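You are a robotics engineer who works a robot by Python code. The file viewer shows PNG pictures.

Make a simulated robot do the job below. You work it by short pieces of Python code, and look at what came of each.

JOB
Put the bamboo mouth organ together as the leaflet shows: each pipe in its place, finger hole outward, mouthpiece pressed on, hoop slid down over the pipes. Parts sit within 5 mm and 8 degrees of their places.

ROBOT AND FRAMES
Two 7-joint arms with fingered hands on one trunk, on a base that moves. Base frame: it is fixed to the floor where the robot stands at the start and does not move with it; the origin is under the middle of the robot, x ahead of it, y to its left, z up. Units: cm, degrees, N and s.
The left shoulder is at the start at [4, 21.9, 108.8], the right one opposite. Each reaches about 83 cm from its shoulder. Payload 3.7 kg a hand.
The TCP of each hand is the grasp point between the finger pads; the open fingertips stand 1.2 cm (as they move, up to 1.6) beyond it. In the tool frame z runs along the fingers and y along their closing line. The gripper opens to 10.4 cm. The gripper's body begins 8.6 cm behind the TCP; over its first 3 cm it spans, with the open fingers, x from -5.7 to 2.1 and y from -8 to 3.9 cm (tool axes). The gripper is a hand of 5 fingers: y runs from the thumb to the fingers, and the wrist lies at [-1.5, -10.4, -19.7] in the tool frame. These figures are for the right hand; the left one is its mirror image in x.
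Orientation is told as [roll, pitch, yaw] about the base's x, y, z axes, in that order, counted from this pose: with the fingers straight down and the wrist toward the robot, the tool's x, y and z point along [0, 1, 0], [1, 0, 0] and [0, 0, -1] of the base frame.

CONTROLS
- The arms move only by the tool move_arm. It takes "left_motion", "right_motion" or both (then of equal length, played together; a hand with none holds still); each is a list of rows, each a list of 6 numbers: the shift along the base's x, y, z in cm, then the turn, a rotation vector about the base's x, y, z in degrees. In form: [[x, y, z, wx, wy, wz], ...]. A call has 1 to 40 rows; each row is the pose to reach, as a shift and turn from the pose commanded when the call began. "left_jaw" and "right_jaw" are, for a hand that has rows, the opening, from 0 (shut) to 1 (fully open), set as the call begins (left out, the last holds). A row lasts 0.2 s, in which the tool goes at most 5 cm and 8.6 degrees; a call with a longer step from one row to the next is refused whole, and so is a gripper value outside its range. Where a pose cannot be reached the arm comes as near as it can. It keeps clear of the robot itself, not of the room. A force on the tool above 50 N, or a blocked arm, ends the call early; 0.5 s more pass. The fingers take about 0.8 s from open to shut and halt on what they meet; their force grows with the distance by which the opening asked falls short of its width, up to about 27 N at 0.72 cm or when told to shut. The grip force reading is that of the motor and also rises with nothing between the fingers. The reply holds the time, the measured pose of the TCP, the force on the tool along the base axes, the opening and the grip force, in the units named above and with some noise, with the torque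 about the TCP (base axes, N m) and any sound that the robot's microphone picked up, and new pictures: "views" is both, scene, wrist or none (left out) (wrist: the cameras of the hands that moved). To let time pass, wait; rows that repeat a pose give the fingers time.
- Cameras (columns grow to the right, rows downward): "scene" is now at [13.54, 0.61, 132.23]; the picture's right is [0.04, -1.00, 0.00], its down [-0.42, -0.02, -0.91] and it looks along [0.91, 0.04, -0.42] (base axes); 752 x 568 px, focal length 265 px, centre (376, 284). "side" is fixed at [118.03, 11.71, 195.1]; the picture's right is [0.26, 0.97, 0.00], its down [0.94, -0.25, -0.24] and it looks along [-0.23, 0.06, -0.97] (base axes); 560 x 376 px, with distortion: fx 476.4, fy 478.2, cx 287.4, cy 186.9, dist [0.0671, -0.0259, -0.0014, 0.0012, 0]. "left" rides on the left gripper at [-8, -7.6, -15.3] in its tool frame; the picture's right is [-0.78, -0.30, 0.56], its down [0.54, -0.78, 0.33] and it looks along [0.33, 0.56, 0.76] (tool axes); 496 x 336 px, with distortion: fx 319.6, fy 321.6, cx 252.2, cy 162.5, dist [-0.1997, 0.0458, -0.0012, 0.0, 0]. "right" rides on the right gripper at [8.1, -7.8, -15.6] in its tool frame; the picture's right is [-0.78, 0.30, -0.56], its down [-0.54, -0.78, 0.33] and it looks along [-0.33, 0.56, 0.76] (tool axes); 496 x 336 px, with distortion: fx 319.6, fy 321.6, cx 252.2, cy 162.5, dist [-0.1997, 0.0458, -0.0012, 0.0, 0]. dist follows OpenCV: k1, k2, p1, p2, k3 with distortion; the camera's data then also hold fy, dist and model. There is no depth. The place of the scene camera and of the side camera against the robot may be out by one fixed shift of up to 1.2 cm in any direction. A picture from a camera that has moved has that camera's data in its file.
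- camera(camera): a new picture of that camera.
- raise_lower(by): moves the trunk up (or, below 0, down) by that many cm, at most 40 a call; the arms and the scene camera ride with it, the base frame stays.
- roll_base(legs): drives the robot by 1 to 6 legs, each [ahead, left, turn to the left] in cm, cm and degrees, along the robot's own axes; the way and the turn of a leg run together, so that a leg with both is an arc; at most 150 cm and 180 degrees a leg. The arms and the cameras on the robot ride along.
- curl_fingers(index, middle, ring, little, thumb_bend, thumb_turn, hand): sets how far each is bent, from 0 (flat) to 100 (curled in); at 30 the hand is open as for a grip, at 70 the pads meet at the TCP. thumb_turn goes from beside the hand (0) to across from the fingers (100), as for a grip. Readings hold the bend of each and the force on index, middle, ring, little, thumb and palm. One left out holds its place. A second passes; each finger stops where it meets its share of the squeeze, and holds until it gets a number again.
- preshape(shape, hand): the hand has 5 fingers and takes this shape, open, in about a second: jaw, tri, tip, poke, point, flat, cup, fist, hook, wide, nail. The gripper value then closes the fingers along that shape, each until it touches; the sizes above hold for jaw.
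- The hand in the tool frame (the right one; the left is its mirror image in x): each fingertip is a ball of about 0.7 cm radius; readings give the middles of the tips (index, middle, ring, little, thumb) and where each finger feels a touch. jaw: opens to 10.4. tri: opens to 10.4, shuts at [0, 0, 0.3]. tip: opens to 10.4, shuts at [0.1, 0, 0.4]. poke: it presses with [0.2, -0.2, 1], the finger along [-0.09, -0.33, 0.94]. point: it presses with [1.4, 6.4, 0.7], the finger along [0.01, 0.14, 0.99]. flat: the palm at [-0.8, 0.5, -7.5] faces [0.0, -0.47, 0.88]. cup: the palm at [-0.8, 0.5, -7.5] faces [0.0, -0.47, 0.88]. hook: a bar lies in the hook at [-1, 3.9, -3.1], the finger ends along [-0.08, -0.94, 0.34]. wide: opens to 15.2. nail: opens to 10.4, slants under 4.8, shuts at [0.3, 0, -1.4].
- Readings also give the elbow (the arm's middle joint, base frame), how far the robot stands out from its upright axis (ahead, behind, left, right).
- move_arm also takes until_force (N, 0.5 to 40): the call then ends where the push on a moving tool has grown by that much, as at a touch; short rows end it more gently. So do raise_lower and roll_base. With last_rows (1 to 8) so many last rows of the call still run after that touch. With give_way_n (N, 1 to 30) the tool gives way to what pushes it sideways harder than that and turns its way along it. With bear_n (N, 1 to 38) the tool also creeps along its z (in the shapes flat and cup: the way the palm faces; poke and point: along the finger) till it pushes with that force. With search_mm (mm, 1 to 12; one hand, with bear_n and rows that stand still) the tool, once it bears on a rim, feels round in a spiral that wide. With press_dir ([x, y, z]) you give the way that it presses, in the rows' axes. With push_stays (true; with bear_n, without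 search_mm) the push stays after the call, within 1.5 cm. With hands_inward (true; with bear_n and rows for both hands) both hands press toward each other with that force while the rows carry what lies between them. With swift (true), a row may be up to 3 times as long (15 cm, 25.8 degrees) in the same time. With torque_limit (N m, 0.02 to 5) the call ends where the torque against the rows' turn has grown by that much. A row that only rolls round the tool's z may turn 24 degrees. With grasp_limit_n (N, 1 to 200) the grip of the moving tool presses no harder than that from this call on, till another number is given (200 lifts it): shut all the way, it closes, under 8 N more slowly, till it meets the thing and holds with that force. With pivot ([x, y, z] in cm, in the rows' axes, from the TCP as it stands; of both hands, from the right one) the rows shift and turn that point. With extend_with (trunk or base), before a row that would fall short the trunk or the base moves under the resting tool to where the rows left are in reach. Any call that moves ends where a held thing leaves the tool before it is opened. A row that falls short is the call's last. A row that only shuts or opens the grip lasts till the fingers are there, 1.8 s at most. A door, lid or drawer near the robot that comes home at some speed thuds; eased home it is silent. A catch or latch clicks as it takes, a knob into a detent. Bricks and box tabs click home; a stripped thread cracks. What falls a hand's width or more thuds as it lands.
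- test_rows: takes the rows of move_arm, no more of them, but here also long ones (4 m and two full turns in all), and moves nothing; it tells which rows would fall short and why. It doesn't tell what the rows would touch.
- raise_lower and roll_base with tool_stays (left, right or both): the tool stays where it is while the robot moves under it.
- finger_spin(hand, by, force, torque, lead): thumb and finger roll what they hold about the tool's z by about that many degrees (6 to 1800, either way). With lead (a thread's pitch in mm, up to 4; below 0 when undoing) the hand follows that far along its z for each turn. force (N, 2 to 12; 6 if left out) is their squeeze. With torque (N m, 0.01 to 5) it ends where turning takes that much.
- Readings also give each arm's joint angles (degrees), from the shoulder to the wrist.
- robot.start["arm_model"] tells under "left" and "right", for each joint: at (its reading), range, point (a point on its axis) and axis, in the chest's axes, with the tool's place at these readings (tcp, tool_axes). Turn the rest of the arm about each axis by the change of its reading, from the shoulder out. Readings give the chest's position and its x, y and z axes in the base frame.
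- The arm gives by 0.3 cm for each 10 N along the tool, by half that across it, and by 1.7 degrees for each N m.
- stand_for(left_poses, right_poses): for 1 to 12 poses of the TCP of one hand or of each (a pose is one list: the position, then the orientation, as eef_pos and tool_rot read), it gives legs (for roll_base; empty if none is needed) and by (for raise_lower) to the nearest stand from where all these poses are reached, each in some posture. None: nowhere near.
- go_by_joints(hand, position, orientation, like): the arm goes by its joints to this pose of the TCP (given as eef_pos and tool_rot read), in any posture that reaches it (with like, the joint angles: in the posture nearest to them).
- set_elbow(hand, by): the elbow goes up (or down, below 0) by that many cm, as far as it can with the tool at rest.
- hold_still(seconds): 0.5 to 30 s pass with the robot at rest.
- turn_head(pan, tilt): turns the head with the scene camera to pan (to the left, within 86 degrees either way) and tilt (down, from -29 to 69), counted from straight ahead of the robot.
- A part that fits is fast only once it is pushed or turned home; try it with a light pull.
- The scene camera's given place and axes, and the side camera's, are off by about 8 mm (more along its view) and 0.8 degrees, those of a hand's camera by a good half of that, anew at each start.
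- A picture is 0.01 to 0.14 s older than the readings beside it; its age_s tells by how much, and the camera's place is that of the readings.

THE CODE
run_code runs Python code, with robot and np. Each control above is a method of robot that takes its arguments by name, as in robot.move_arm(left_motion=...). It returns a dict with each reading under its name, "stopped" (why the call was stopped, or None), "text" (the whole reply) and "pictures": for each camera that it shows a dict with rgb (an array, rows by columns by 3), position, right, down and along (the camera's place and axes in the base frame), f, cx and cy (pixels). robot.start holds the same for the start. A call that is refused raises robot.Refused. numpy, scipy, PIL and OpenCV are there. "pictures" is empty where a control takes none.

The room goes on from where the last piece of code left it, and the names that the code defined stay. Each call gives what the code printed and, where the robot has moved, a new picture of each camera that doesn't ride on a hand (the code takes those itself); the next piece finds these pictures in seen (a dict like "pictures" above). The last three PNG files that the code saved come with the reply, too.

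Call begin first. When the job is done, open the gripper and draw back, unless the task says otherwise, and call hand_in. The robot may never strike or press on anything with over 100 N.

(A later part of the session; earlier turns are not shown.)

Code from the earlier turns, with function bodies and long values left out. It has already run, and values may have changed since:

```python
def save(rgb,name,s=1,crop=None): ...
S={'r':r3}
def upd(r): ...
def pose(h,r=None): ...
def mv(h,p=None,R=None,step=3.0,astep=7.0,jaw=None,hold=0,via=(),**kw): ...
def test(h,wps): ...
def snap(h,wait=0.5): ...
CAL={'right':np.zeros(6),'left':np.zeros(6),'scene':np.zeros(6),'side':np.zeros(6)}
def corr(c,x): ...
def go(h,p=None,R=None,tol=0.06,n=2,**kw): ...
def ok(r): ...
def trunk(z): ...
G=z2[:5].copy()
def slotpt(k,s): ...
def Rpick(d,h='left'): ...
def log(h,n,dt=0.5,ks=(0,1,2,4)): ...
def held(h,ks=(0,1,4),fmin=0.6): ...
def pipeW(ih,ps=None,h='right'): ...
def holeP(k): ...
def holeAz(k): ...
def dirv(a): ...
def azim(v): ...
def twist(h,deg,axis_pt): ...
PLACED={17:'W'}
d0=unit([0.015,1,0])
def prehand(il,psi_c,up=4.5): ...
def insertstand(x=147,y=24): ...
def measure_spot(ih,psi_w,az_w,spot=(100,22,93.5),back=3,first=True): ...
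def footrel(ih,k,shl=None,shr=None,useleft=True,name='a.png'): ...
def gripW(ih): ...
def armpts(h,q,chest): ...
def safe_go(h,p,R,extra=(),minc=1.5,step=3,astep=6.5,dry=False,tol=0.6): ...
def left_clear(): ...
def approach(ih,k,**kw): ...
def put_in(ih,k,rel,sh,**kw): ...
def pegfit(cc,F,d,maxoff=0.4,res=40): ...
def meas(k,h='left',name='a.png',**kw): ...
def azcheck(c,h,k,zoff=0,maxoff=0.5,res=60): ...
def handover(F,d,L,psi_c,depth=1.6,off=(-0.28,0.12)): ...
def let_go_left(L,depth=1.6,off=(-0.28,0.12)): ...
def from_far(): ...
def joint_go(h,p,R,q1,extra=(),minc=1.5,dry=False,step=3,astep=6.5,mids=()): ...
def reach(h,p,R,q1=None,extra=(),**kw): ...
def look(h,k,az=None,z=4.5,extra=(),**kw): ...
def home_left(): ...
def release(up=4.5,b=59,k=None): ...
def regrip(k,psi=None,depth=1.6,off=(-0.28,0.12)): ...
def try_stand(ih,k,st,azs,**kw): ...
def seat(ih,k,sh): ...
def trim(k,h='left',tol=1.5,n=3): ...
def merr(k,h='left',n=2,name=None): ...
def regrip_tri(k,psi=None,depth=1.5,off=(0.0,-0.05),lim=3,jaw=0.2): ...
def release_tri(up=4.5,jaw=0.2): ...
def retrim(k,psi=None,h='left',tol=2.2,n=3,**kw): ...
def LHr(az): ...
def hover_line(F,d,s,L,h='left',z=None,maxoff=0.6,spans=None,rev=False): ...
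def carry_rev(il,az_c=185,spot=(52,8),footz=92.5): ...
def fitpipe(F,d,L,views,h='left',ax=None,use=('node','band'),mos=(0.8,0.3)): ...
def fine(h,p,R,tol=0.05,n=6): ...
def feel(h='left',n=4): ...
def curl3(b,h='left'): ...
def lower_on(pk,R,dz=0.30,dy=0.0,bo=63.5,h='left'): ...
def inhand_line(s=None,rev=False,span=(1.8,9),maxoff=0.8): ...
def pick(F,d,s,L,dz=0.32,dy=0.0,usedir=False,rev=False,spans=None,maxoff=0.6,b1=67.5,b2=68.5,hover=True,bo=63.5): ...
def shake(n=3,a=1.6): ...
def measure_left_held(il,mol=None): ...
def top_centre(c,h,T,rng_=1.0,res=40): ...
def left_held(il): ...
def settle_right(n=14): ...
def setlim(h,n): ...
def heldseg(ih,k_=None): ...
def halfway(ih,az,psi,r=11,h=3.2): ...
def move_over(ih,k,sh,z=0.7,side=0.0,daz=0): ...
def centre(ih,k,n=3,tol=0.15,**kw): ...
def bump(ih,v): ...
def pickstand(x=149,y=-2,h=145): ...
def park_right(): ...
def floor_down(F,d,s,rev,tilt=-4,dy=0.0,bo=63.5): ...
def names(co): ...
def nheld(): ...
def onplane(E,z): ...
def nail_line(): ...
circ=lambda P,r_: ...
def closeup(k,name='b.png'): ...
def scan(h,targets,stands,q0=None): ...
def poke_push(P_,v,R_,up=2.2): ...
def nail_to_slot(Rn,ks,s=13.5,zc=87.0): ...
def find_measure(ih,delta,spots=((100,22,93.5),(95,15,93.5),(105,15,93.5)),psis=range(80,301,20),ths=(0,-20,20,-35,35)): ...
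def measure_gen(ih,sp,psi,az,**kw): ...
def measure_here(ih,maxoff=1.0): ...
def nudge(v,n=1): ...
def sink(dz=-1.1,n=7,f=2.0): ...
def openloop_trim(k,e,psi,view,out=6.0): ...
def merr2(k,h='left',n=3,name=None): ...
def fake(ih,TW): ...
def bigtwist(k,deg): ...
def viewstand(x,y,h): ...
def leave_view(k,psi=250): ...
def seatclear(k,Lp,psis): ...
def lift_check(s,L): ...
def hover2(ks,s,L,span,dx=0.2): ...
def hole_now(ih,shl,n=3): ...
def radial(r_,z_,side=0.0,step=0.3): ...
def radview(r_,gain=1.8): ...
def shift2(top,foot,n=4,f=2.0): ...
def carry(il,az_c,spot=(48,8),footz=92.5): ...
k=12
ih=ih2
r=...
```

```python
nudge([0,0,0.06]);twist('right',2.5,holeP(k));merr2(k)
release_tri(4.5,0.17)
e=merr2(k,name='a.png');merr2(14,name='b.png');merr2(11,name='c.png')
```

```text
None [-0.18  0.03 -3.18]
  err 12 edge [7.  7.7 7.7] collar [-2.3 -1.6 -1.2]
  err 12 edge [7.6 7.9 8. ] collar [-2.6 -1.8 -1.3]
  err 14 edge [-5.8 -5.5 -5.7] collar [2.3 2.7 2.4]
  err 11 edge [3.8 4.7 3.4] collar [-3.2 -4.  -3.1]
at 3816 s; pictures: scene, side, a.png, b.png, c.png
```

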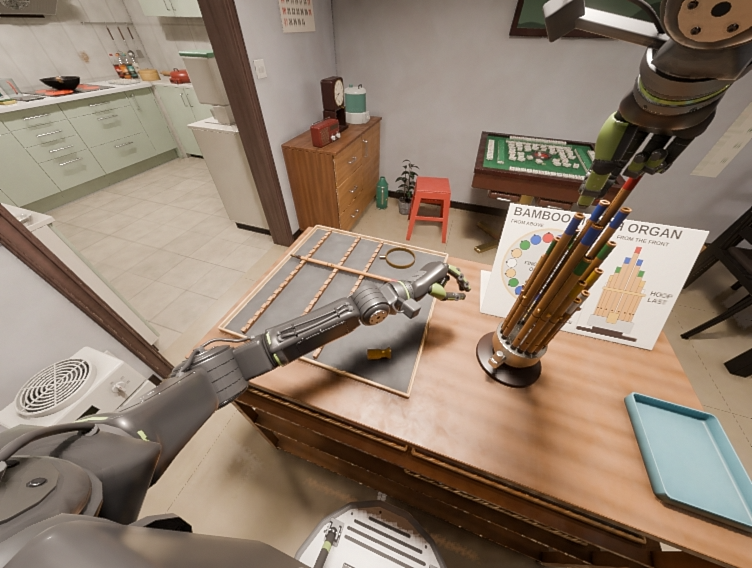

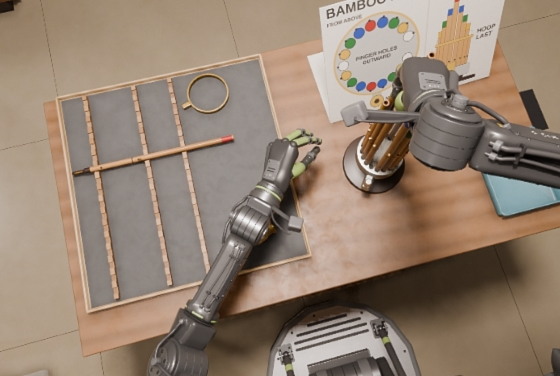

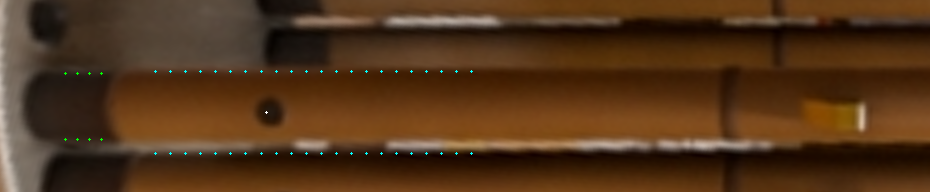

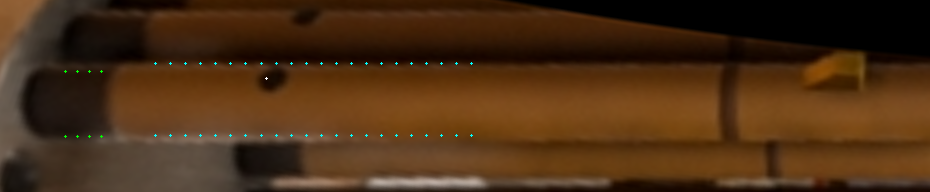

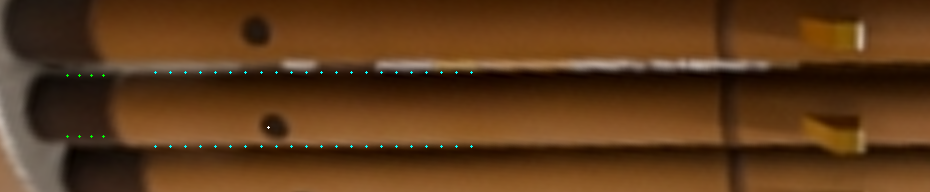

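```python
park_right();left_clear();home_left();pickstand(149.7,-2,145)
setlim('left',5);curl3(63.5)
L=38.6;s=20.2;pk=slotpt(6,s)+np.array([-0.1,0.18,0]);R=Rpick(d0,'left')
t=test('left',[(pk+[2,0,9],R),(pk+[0,0,3.2],R),(pk,R)])['text'].split('\n')[0];print(t,pk);assert t.startswith('every')
ok(go('left',pk+[0,0,3.2],R,via=[(pk+[2,0,9],R)],tol=0.1))
F=hover2(6,s,L,(22.5,25.3),dx=0.0);print(S['r']['left_joint angles'],S['r']['left_elbow'])
```

```text
path clearance 5.4 margin 18
path clearance 12.9 margin 28
[149.99  -2.18 144.  ]
every row is in reach [76.37 -9.   84.2 ]
hover: lateral [0.09 0.09] w [0.62 0.62] axial 0.04 {'band': 0.05} dir [0.01 1.   0.  ]
offset [-0.1   0.04  0.  ] node 0 0
[45.6, 58.9, -51.3, 77.8, 39.0, -61.3, 56.5] [107.72, -31.08, 110.6]
at 3838 s; pictures: scene, side, a.png
```

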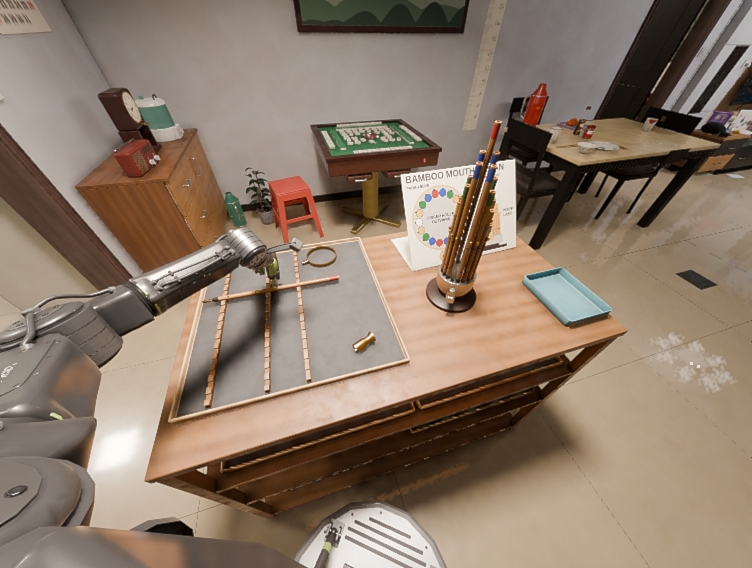

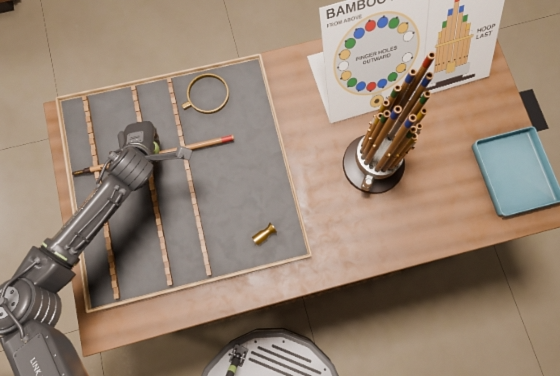

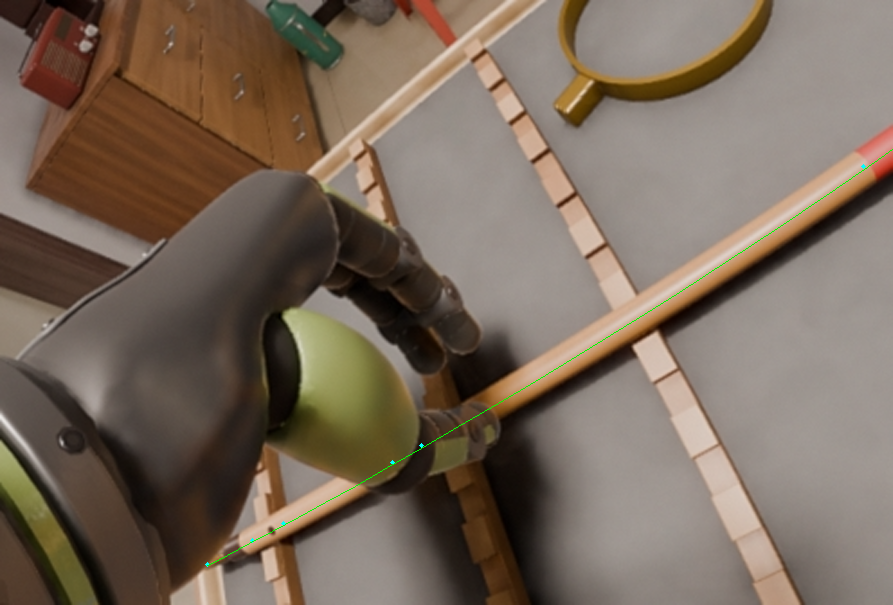

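```python
il=pick(F,d0,s,L,hover=False,dz=0.30,b2=68.8)
shake()
```

```text
at [0.06 0.08 0.04] [0.0, 0.0, 0.1, 0.0, 0.1, 0.0]
  t 3846.4 z 84.43 Fz 0.38 ff [1.2 1.  3.2] tipz [0.39 0.45 0.41] touchz [0.41 0.4  0.41] dz [ 0.02 -0.05  0.  ] y [ 0.48  0.5  -0.72] b [67.0, 67.0, 68.0]
  t 3848.3 z 84.42 Fz 0.49 ff [2.  1.8 4.4] tipz [0.54 0.41 0.41] touchz [0.37 0.38 0.38] dz [-0.17 -0.03 -0.03] y [ 0.49  0.48 -0.68] b [66.0, 67.0, 68.0]
  t 3850.7 z 85.06 Fz -0.03 ff [2.3 1.7 3.9] tipz [0.54 0.49 0.31] touchz [0.41 0.41 0.38] dz [-0.13 -0.08  0.07] y [ 0.59  0.54 -0.68] b [66.0, 66.0, 68.0]
offset at grip 0.20 along [ 0.    0.89 -0.45] slope 1.5 deg w [0.65 0.65]
None
  t 3855.5 z 84.94 Fz -0.29 ff [2.3 1.7 3.9] tipz [0.54 0.49 0.31] touchz [0.43 0.39 0.36] dz [-0.11 -0.1   0.05] y [ 0.58  0.55 -0.72] b [66.0, 66.0, 68.0]
offset at grip 0.39 along [ 0.    0.9  -0.45] slope 1.6 deg w [0.65 0.65]
at 3856 s; pictures: scene, side, a.png
```

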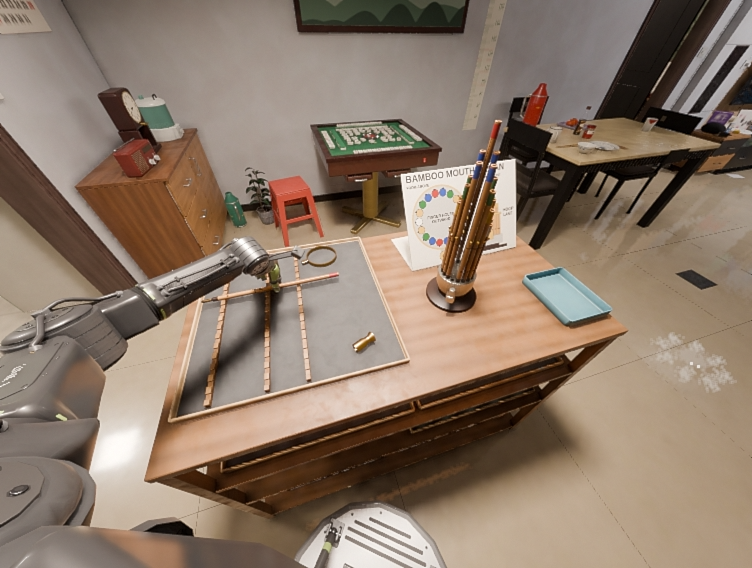

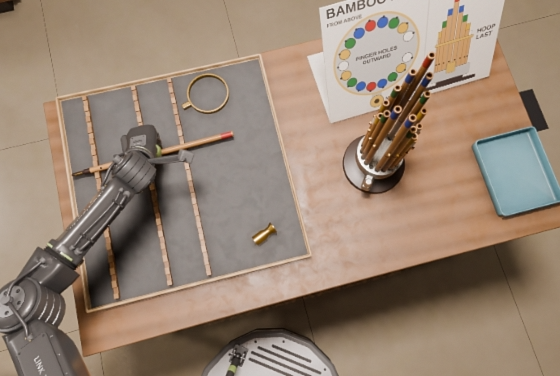

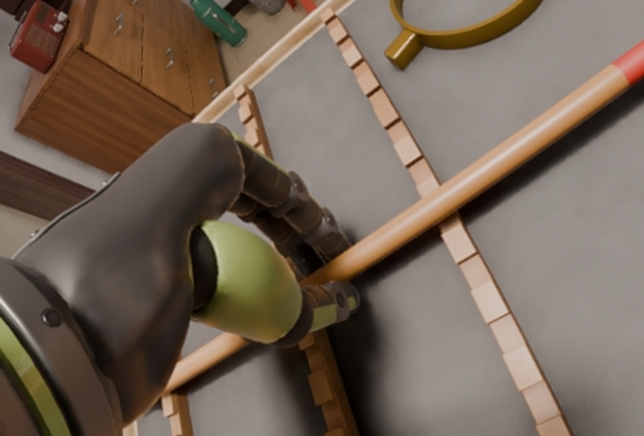

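```python
carry(il,90,footz=91)
F,d=prehand(il,0)
```

```text
lowest 88.3 nearest to organ axis 22.9
  t 3867.7 z 111.19 Fz -0.20 ff [2.3 1.6 3.8] tipz [0.54 0.49 0.31] touchz [0.41 0.35 0.43] dz [-0.14 -0.14  0.12] y [ 0.62  0.46 -0.74] b [66.0, 67.0, 68.0]
[112.22, -29.8, 102.6] [23.8, 47.1, -29.6, 114.7, 96.5, -20.9, 49.9]
top seen [-0.15 -0.62  0.  ] score 1.56 ax {'band': 0.35} in left tool [-18.74   0.45  -0.21]
at 3875 s; pictures: scene, side, a.png
```

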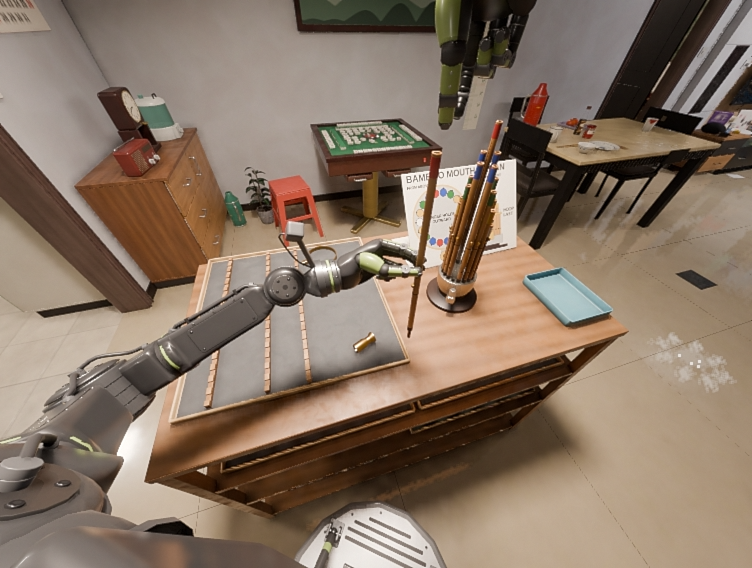

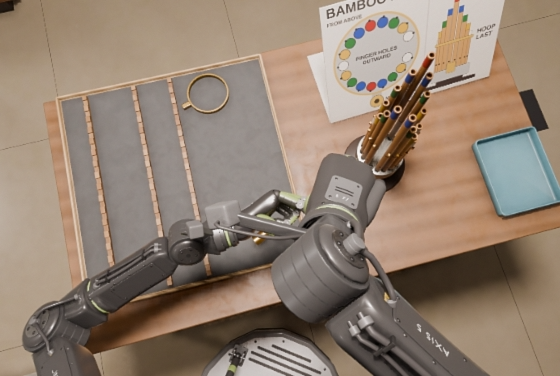

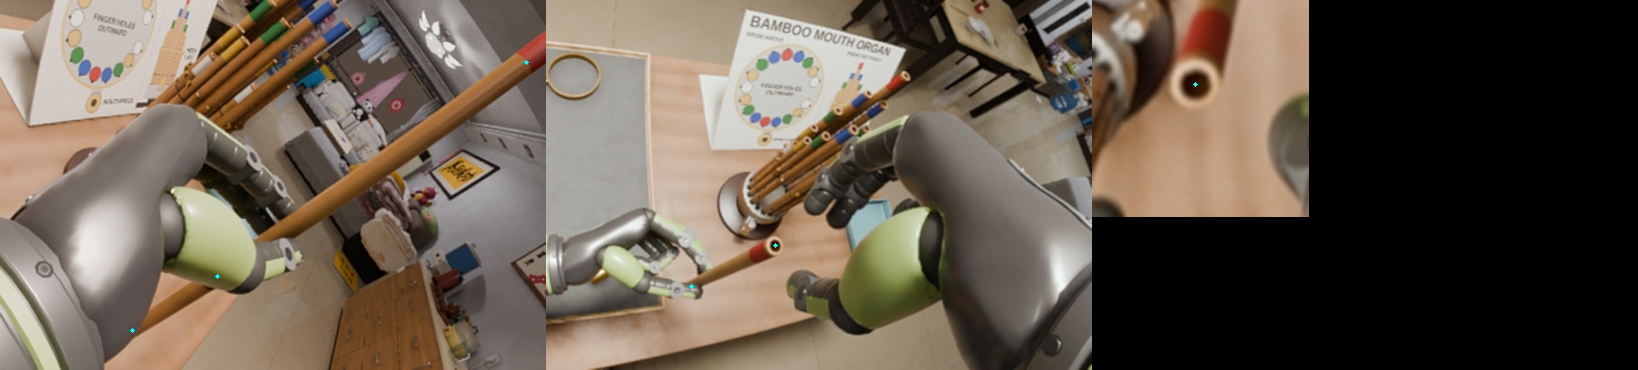

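```python
ih=handover(F,d,L,0,off=(-0.17,0.12))
print(S['r']['left_elbow'])
```

```text
3885.6 ff [0.0, 4.4, 0.0, 0.0, 4.3, 0.0] b [68, 67, 100, 100, 67, 100] tips [[0.97, 0.41], [1.12, 0.37], [-0.86, 0.22]] touch [None, [-0.92, 0.56, 0.35], [-0.28, -0.49, 0.2]] g 4.4 o 0.5
3888.7 ff [0.2, 4.7, 0.1, 0.0, 4.6, 0.0] b [70, 67, 100, 100, 70, 100] tips [[0.75, 0.46], [1.11, 0.52], [-1.02, 0.46]] touch [None, [-0.84, 0.56, 0.45], [-0.28, -0.51, 0.38]] g 4.6 o 0.34
Traceback (most recent call last):
  File "code402", line 1, in <module>
    ih=handover(F,d,L,0,off=(-0.17,0.12))
RuntimeError: right grip poor
at 3889 s; pictures: scene, side
```

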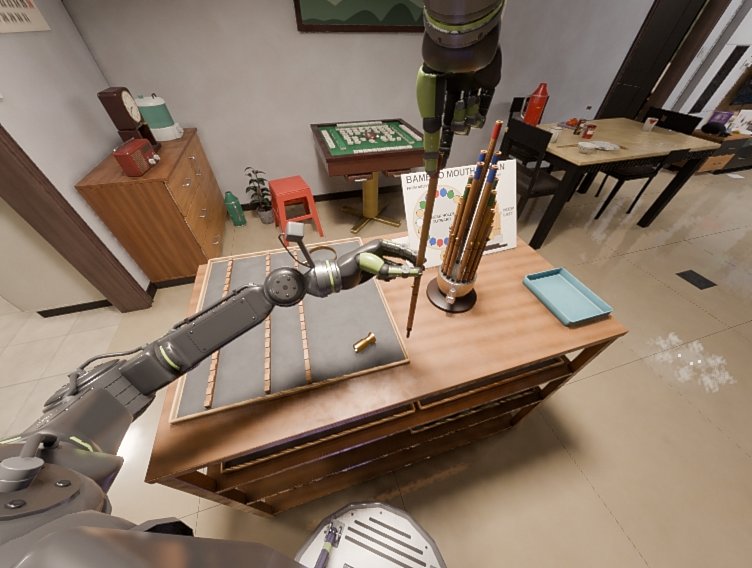

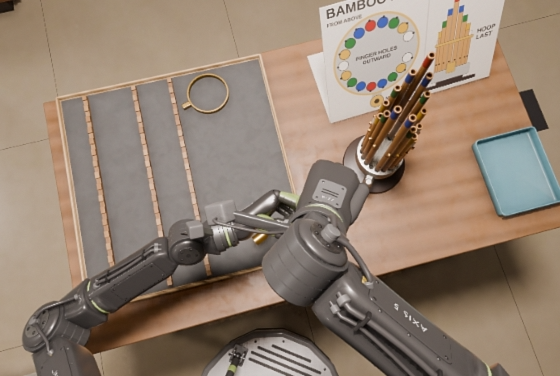

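```python
upd(robot.curl_fingers(index=55,middle=56,thumb_bend=57,hand='right'))
feel(n=2);assert held('left')
p,R=pose('right');print('top in right tool',R.T@(F+L*d-p))
ok(mv('right',p+[0,0,3.4],R,step=0.8))
at,n,E=inhand_line(span=(1.8,8));il['line']=(at,(E['off'][1]-E['off'][0])/(E['sb']-E['sa']))
T_old=F+L*d
F,d=left_held(il);dd=R.T@(F+L*d-T_old);print(dd);assert np.linalg.norm(dd)<0.6
ih=handover(F,d,L,0,off=(0.0,0.12))
```

```text
t 3890.9 z 110.94 Fz -0.15 ff [2.3 1.6 4. ] tipz [0.54 0.44 0.31] touchz [0.39 0.42 0.42] dz [-0.16 -0.02  0.11] y [ 0.59  0.53 -0.71] b [66.0, 67.0, 68.0]
top in right tool [-0.22  0.07 -1.29]
offset at grip 0.23 along [-0.    0.89 -0.46] slope 2.0 deg w [0.64 0.62]
top seen [-0.2  -0.47  0.  ] score 1.63 ax {'band': 0.32} in left tool [-18.72   0.76  -0.12]
[-0.09  0.28  0.  ]
3903.3 ff [3.5, 1.5, 0.0, 0.0, 3.4, 0.1] b [67, 70, 100, 100, 69, 100] tips [[1.14, 0.43], [0.91, 0.28], [-0.99, 0.29]] touch [[0.48, 0.71, 0.4], [-0.62, 0.61, 0.25], [0.0, -0.37, 0.46]] g 4.4 o 0.69
3905.4 ff [3.4, 1.6, 0.0, 0.1, 3.4, 0.0] b [67, 69, 100, 100, 69, 100] tips [[1.14, 0.43], [0.91, 0.28], [-0.99, 0.29]] touch [[0.41, 0.71, 0.4], [-0.59, 0.58, 0.27], [0.0, -0.43, 0.44]] g 4.2 o 0.69
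3909.5 ff [3.6, 1.5, 0.0, 0.0, 3.4, 0.0] b [67, 70, 100, 100, 69, 100] tips [[1.14, 0.43], [0.91, 0.28], [-0.99, 0.29]] touch [[0.35, 0.7, 0.37], [-0.53, 0.62, 0.27], [0.01, -0.39, 0.31]] g 4.2 o 0.69
at 3909 s; pictures: scene, side, a.png
```

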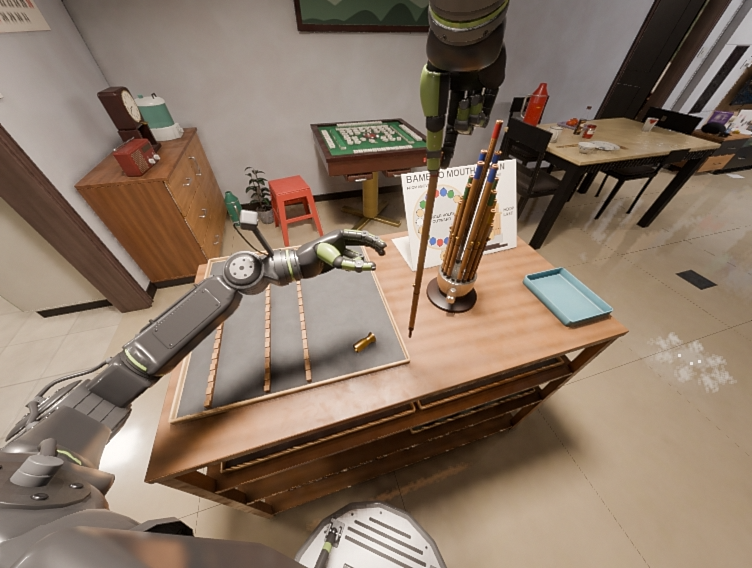

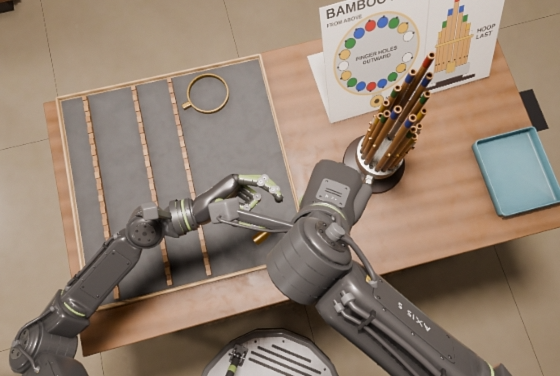

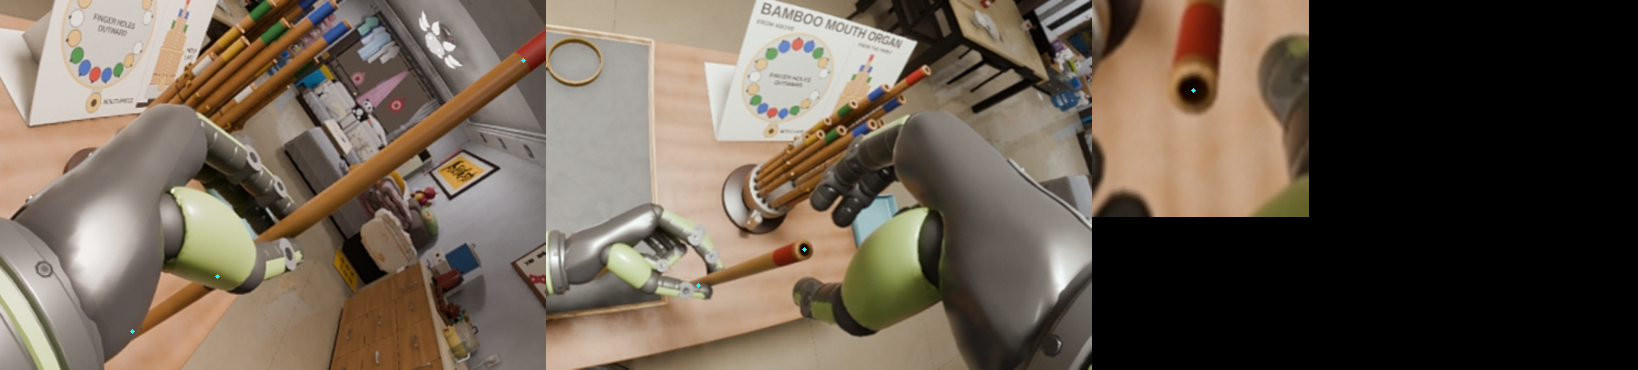

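```python
insertstand(147,24);trunk(123.2)
ih=measure_spot(ih,195,255,spot=(102,21,91.5))
print({a:np.round(ih[a],2) for a in ('F','d','u','tl')},S['r']['left_elbow'])
```

```text
[ 146.42   23.9  -179.8 ]
3914.4 ff [3.4, 1.5, 0.1, 0.0, 3.2, 0.0] b [67, 70, 100, 100, 69, 100] tips [[1.14, 0.43], [0.85, 0.28], [-0.99, 0.29]] touch [[0.41, 0.81, 0.46], [-0.55, 0.57, 0.36], [0.03, -0.45, 0.32]] g 4.5 o 0.68
path clearance 3.4 margin 37
F [-0.46  0.31 37.84] d [   1.3    0.1 -100. ] tl [ 0.   -0.04 -0.02] res [-0.5  0.4  0.1 -0.  -0.   0.1 -0.2 -1.5 -0.1] LM [(14.3, 0.0), (4.3, 0.0), (14.3, 0.06)]
F [-0.56  0.28 37.96] d [   1.4    0.2 -100. ] tl [-0.13  0.04 -0.01] res [-0.4  0.5  0.1 -0.1  0.1 -0.1 -0.2 -1.7  0.1] LM [(14.3, 0.0), (4.3, 0.0), (14.3, 0.03)]
hole az 316.3 th 47 s 6.94 c 1.04 delta 121.1
{'F': array([-0.56,  0.28, 37.96]), 'd': array([ 0.01,  0.  , -1.  ]), 'u': array([ 0.86, -0.52,  0.01]), 'tl': array([-0.13,  0.04, -0.01])} [131.64, -12.06, 97.16]
at 3925 s; pictures: scene, side, a.png
```

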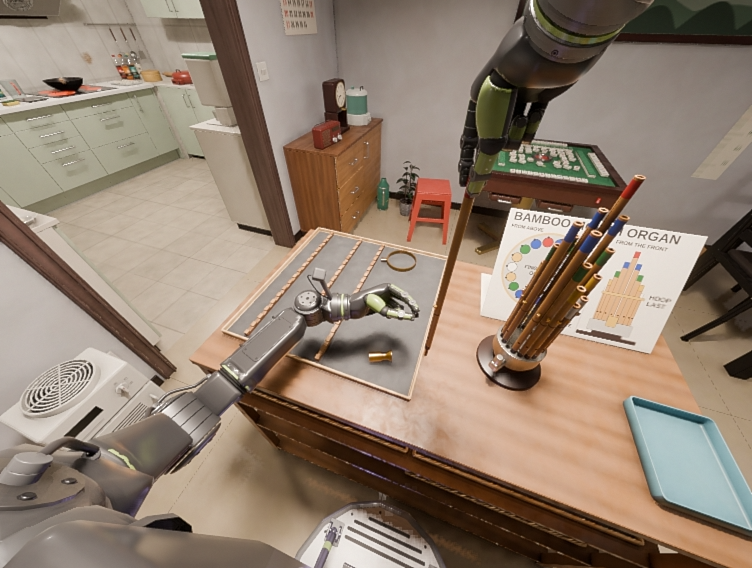

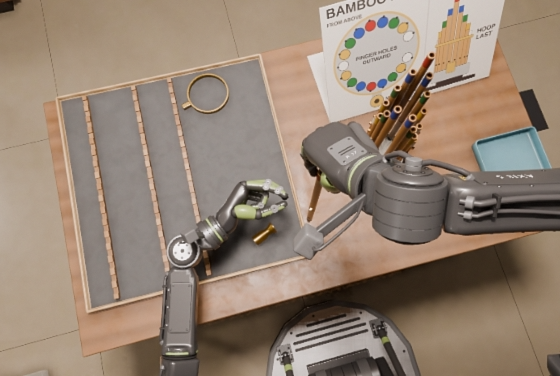

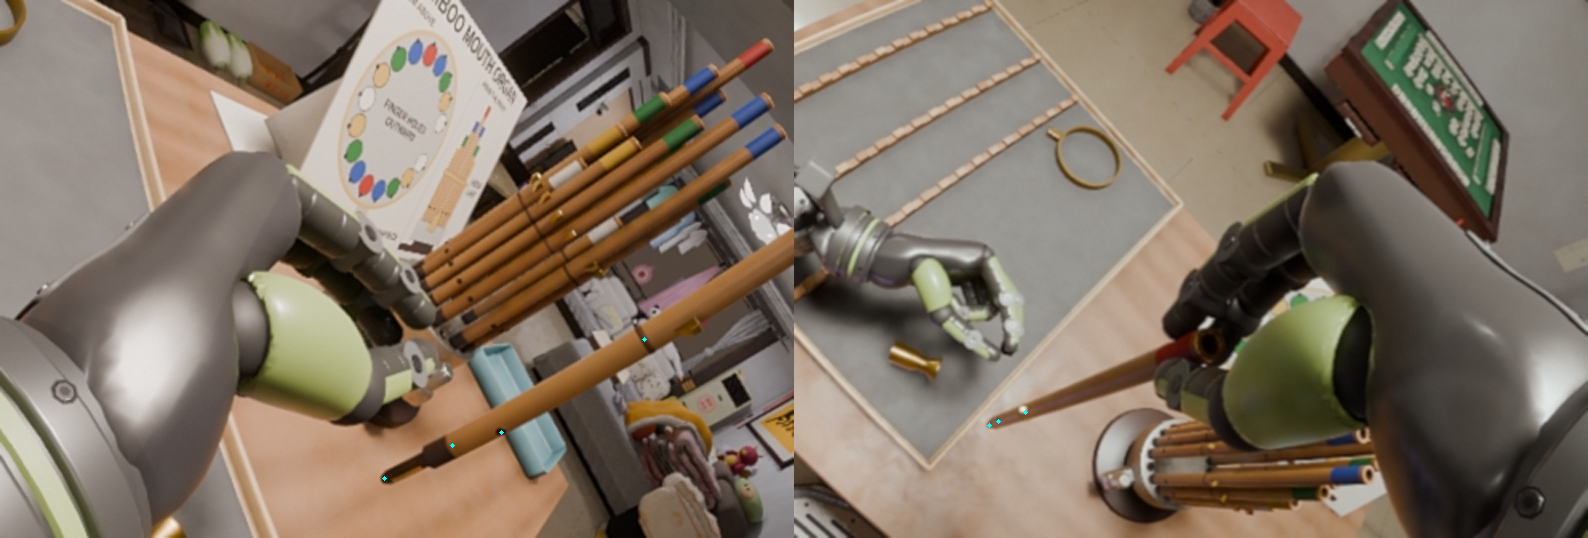

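```python
for i in range(3):
    upd(robot.hold_still(seconds=3));ih=measure_here(ih);log('right',1,ks=(0,1,4))
```

```text
F [-0.5   0.37 37.98] d [   1.4   -0.1 -100. ] tl [-0.1   0.06 -0.01] res [-0.6  0.6  0.1 -0.   0.1 -0.1 -0.2 -1.5  0. ] LM [(14.3, -0.03), (4.3, 0.0), (14.3, 0.04)]
hole az 314.8 th 45 s 6.95 c 1.06 delta 119.6
3928.8 ff [3.4, 1.5, 0.0, 0.0, 3.4, 0.0] b [67, 70, 100, 100, 69, 100] tips [[1.14, 0.43], [0.85, 0.28], [-0.99, 0.29]] touch [[0.43, 0.68, 0.45], [-0.54, 0.56, 0.33], [-0.05, -0.4, 0.35]] g 4.3 o 0.66
F [-0.5   0.37 37.97] d [   1.4   -0.1 -100. ] tl [-0.1   0.04 -0.01] res [-0.6  0.6  0.1 -0.   0.1 -0.1 -0.2 -1.5  0. ] LM [(14.3, 0.0), (4.3, 0.0), (14.3, 0.04)]
hole az 314.3 th 45 s 6.94 c 1.06 delta 119.1
3932.9 ff [3.3, 1.5, 0.0, 0.1, 3.3, 0.1] b [67, 70, 100, 100, 69, 100] tips [[1.14, 0.43], [0.85, 0.28], [-0.99, 0.29]] touch [[0.4, 0.67, 0.37], [-0.57, 0.56, 0.26], [-0.05, -0.38, 0.32]] g 4.3 o 0.66
F [-0.5   0.37 37.97] d [   1.4   -0.  -100. ] tl [-0.1   0.06 -0.01] res [-0.6  0.6  0.1 -0.   0.1 -0.1 -0.2 -1.6  0. ] LM [(14.3, 0.0), (4.3, 0.03), (14.3, 0.06)]
hole az 315.6 th 46 s 6.94 c 1.08 delta 120.4
3936.9 ff [3.4, 1.5, 0.0, 0.0, 3.3, 0.0] b [67, 70, 100, 100, 69, 100] tips [[1.14, 0.43], [0.85, 0.28], [-0.99, 0.29]] touch [[0.41, 0.61, 0.44], [-0.67, 0.63, 0.29], [-0.06, -0.34, 0.28]] g 4.0 o 0.66
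at 3937 s; pictures: scene, side, a.png
```

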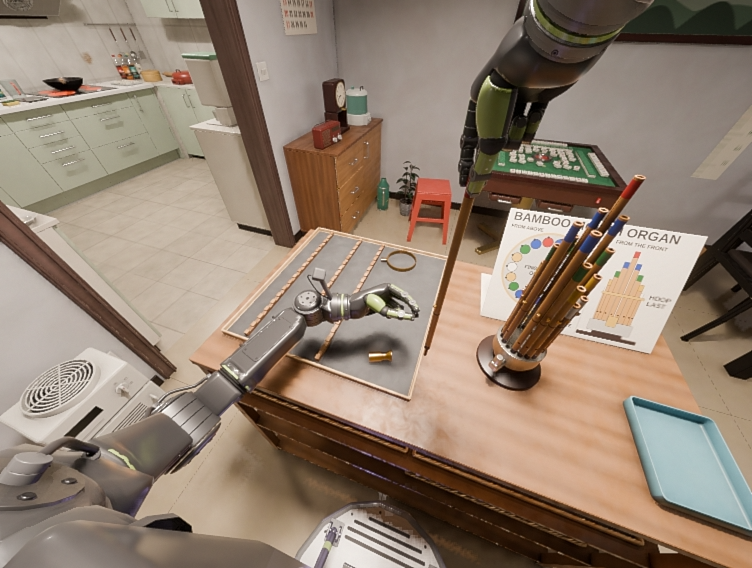

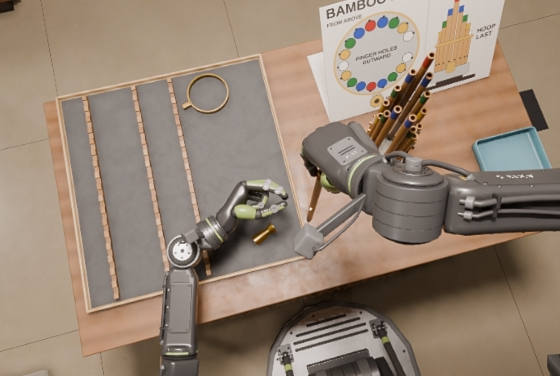

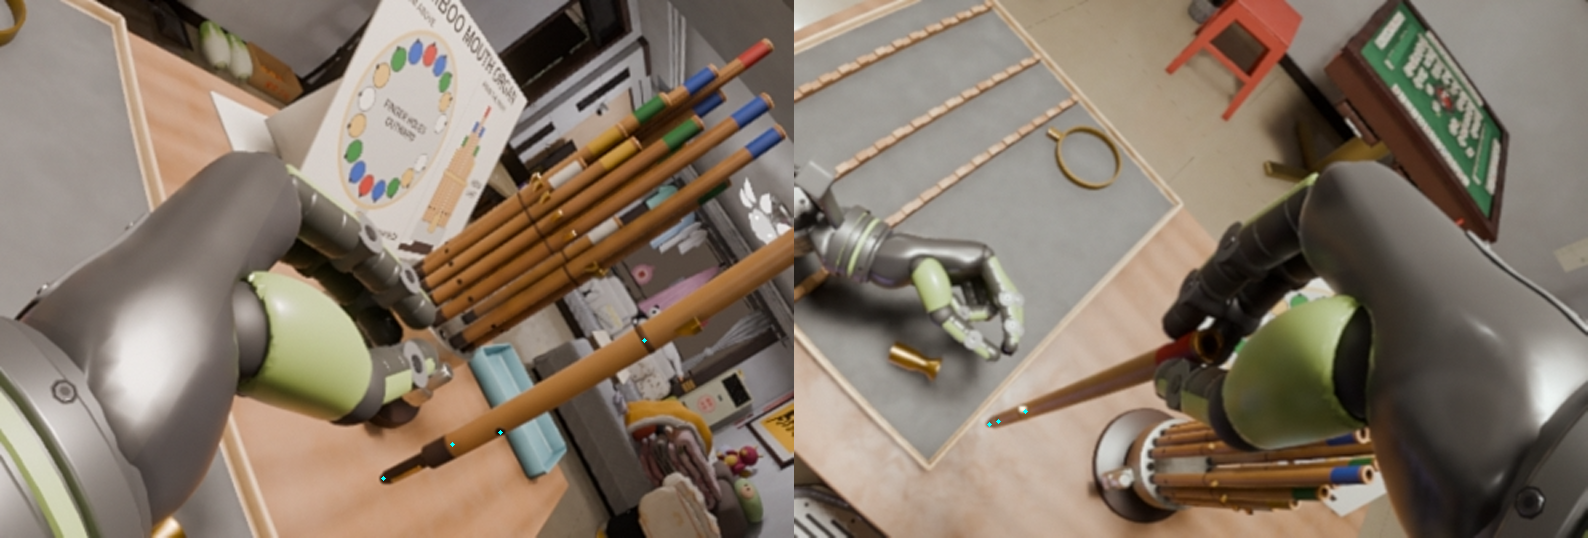

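```python
k=13;ih['ureal']=ih['u'].copy();tn=dirv(holeAz(k)+90);rad=dirv(holeAz(k))
left_clear()
approach(ih,k,r_trav=10,h_trav=3.2,r_end=2.6,h_end=2.7)
print(pipeW(ih)[0]-holeP(k),azim(pose('right')[1][:,1]),S['r']['right_joint angles'])
ex=heldseg(ih,k)
x=look('left',k,holeAz(k),z=6,extra=ex,els=(20,25),dists=(26,30),rolls=range(-120,121,20),uvs=((150,190),(70,200),(250,45)))
radview(2.6,1.3);save(S['a']['rgb'],'a.png',1.5)
```

```text
seat clearance {'pipes': 2.8, 'chest': 30.4, 'leaflet': 33.3, 'table': 40.7}
path 8.7 28.70084567166667 every row is in reach
3944.1 ff [3.5, 1.5, 0.0, 0.0, 3.3, 0.0] b [67, 70, 100, 100, 69, 100] tips [[1.14, 0.43], [0.85, 0.28], [-0.99, 0.29]] touch [[0.31, 0.71, 0.38], [-0.62, 0.61, 0.29], [-0.06, -0.43, 0.3]] g 4.0 o 0.66
[ 1.9  -1.99  2.81] 192.1 [129.5, 34.8, -90.8, 87.8, 97.3, -84.8, 43.9]
path clearance 4.7 margin 44
look left 13 312.5950542956255 20 26 (250, 45) -20 [33.6, 24.7, -46.9, 100.9, 55.2, -49.0, 9.7]
at 3948 s; pictures: scene, side, b.png, a.png
```

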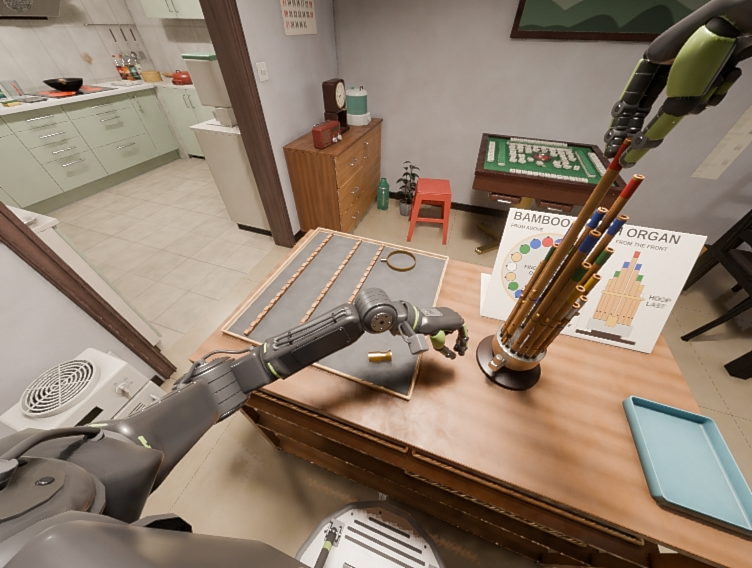

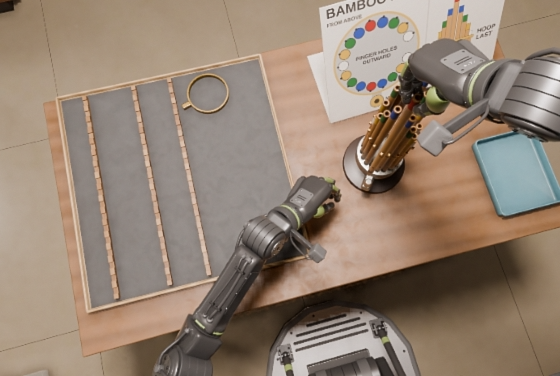

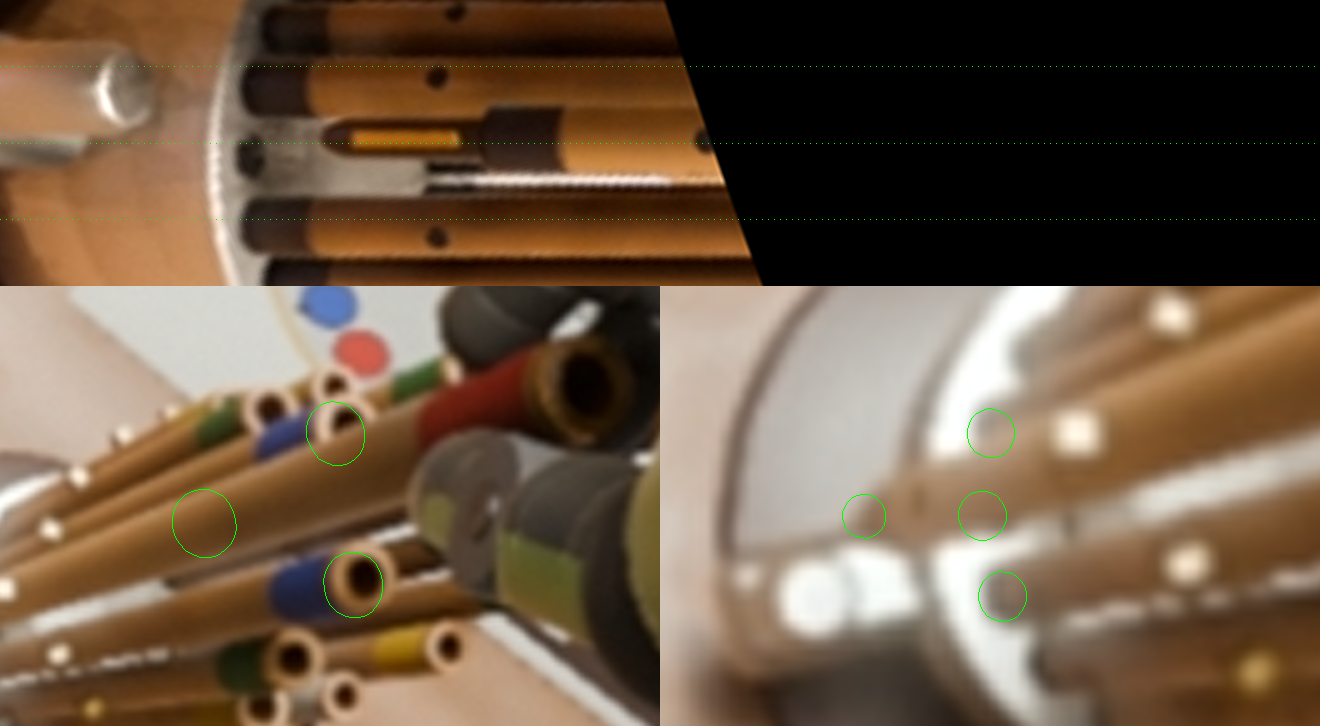

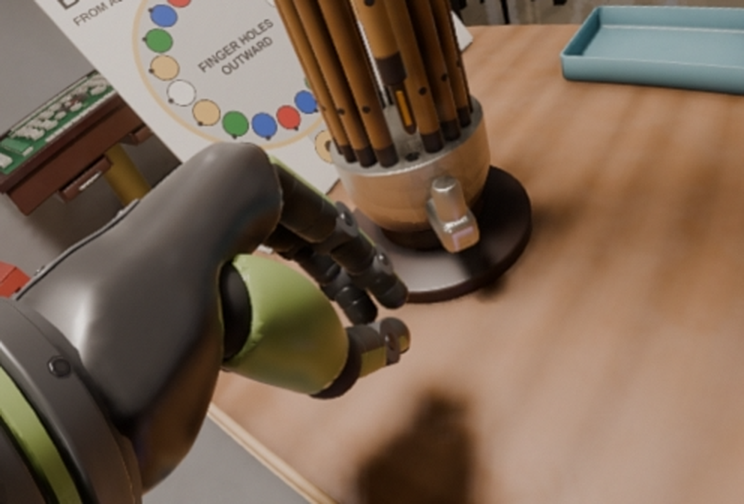

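```python
a=S['a'];ca=corr(a,CAL['left']);print((ca['position']-holeP(k))@tn,(ca['position']-holeP(k))@rad,ca['position'][2]-G[2])
ih2,rel,sh=footrel(ih,k);print(rel@tn,rel@rad,(gripW(ih)-holeP(k))@tn)
```

```text
-0.26847417925126693 24.61327277852638 14.929070732634528
rel [ 1.13 -2.91  2.93] moved [0.18 0.17] shl [-0.17 -0.24] 1 shr [0.83 1.18] 1 peg -0.23 sc 13.5 lean [-0.3  -0.05]
-1.1368143330187594 2.9096661663531274 0.10626044716061611
at 3948 s; pictures: scene, side, a.png
```

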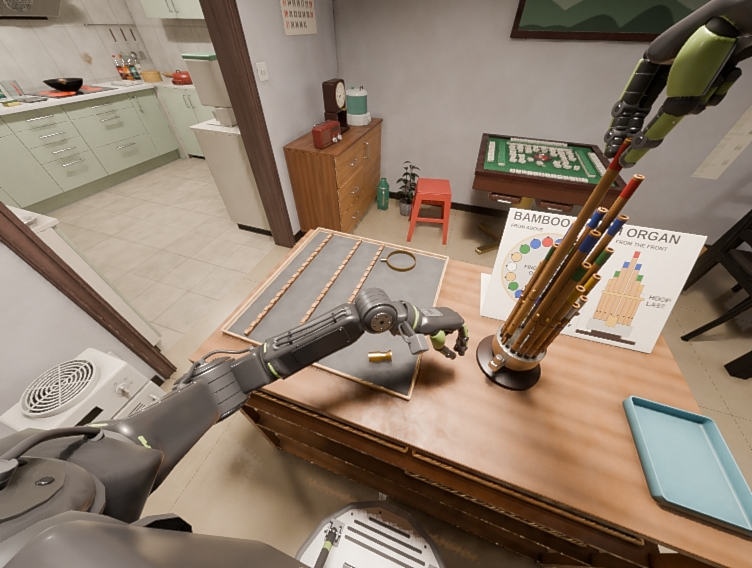

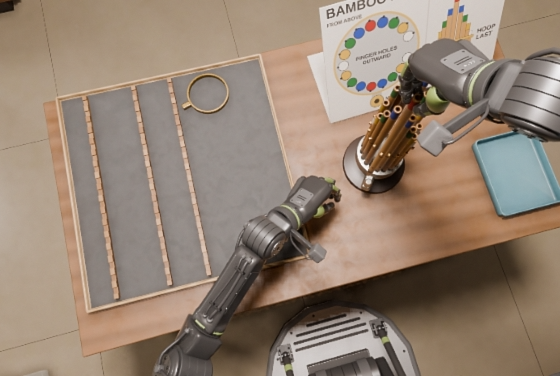

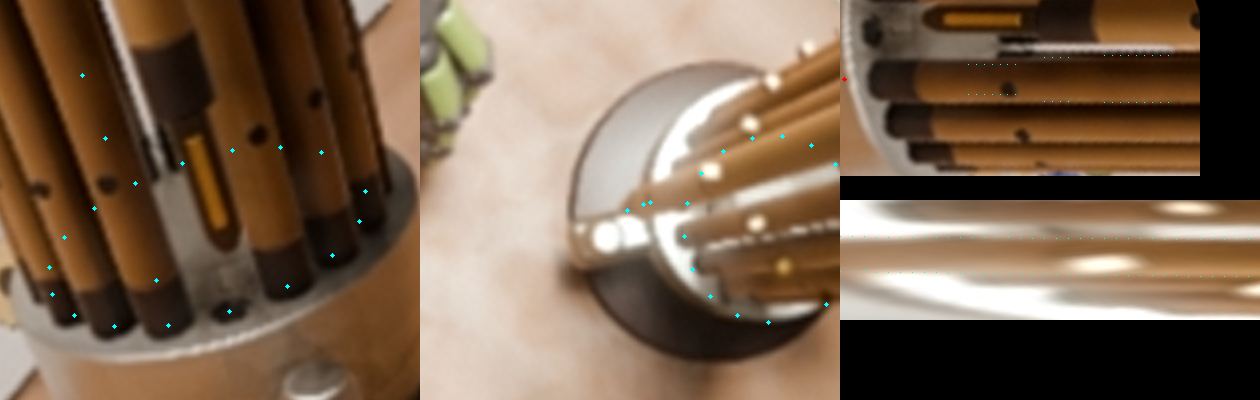

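```python
ih=bump(ih,0.27*tn)
shift2(-0.10*tn-1.3*rad+[0,0,-0.6],-0.32*tn-1.3*rad+[0,0,-0.6],n=6);radview(1.4,1.3)
```

```text
None foot [-1.31  0.67 -0.57] top [-1.    0.8  -0.57] rel [ 0.67 -1.06  2.36] [3.4, 1.5, 0.1, 0.0, 3.3, 0.0]
at 3951 s; pictures: scene, side, b.png
```

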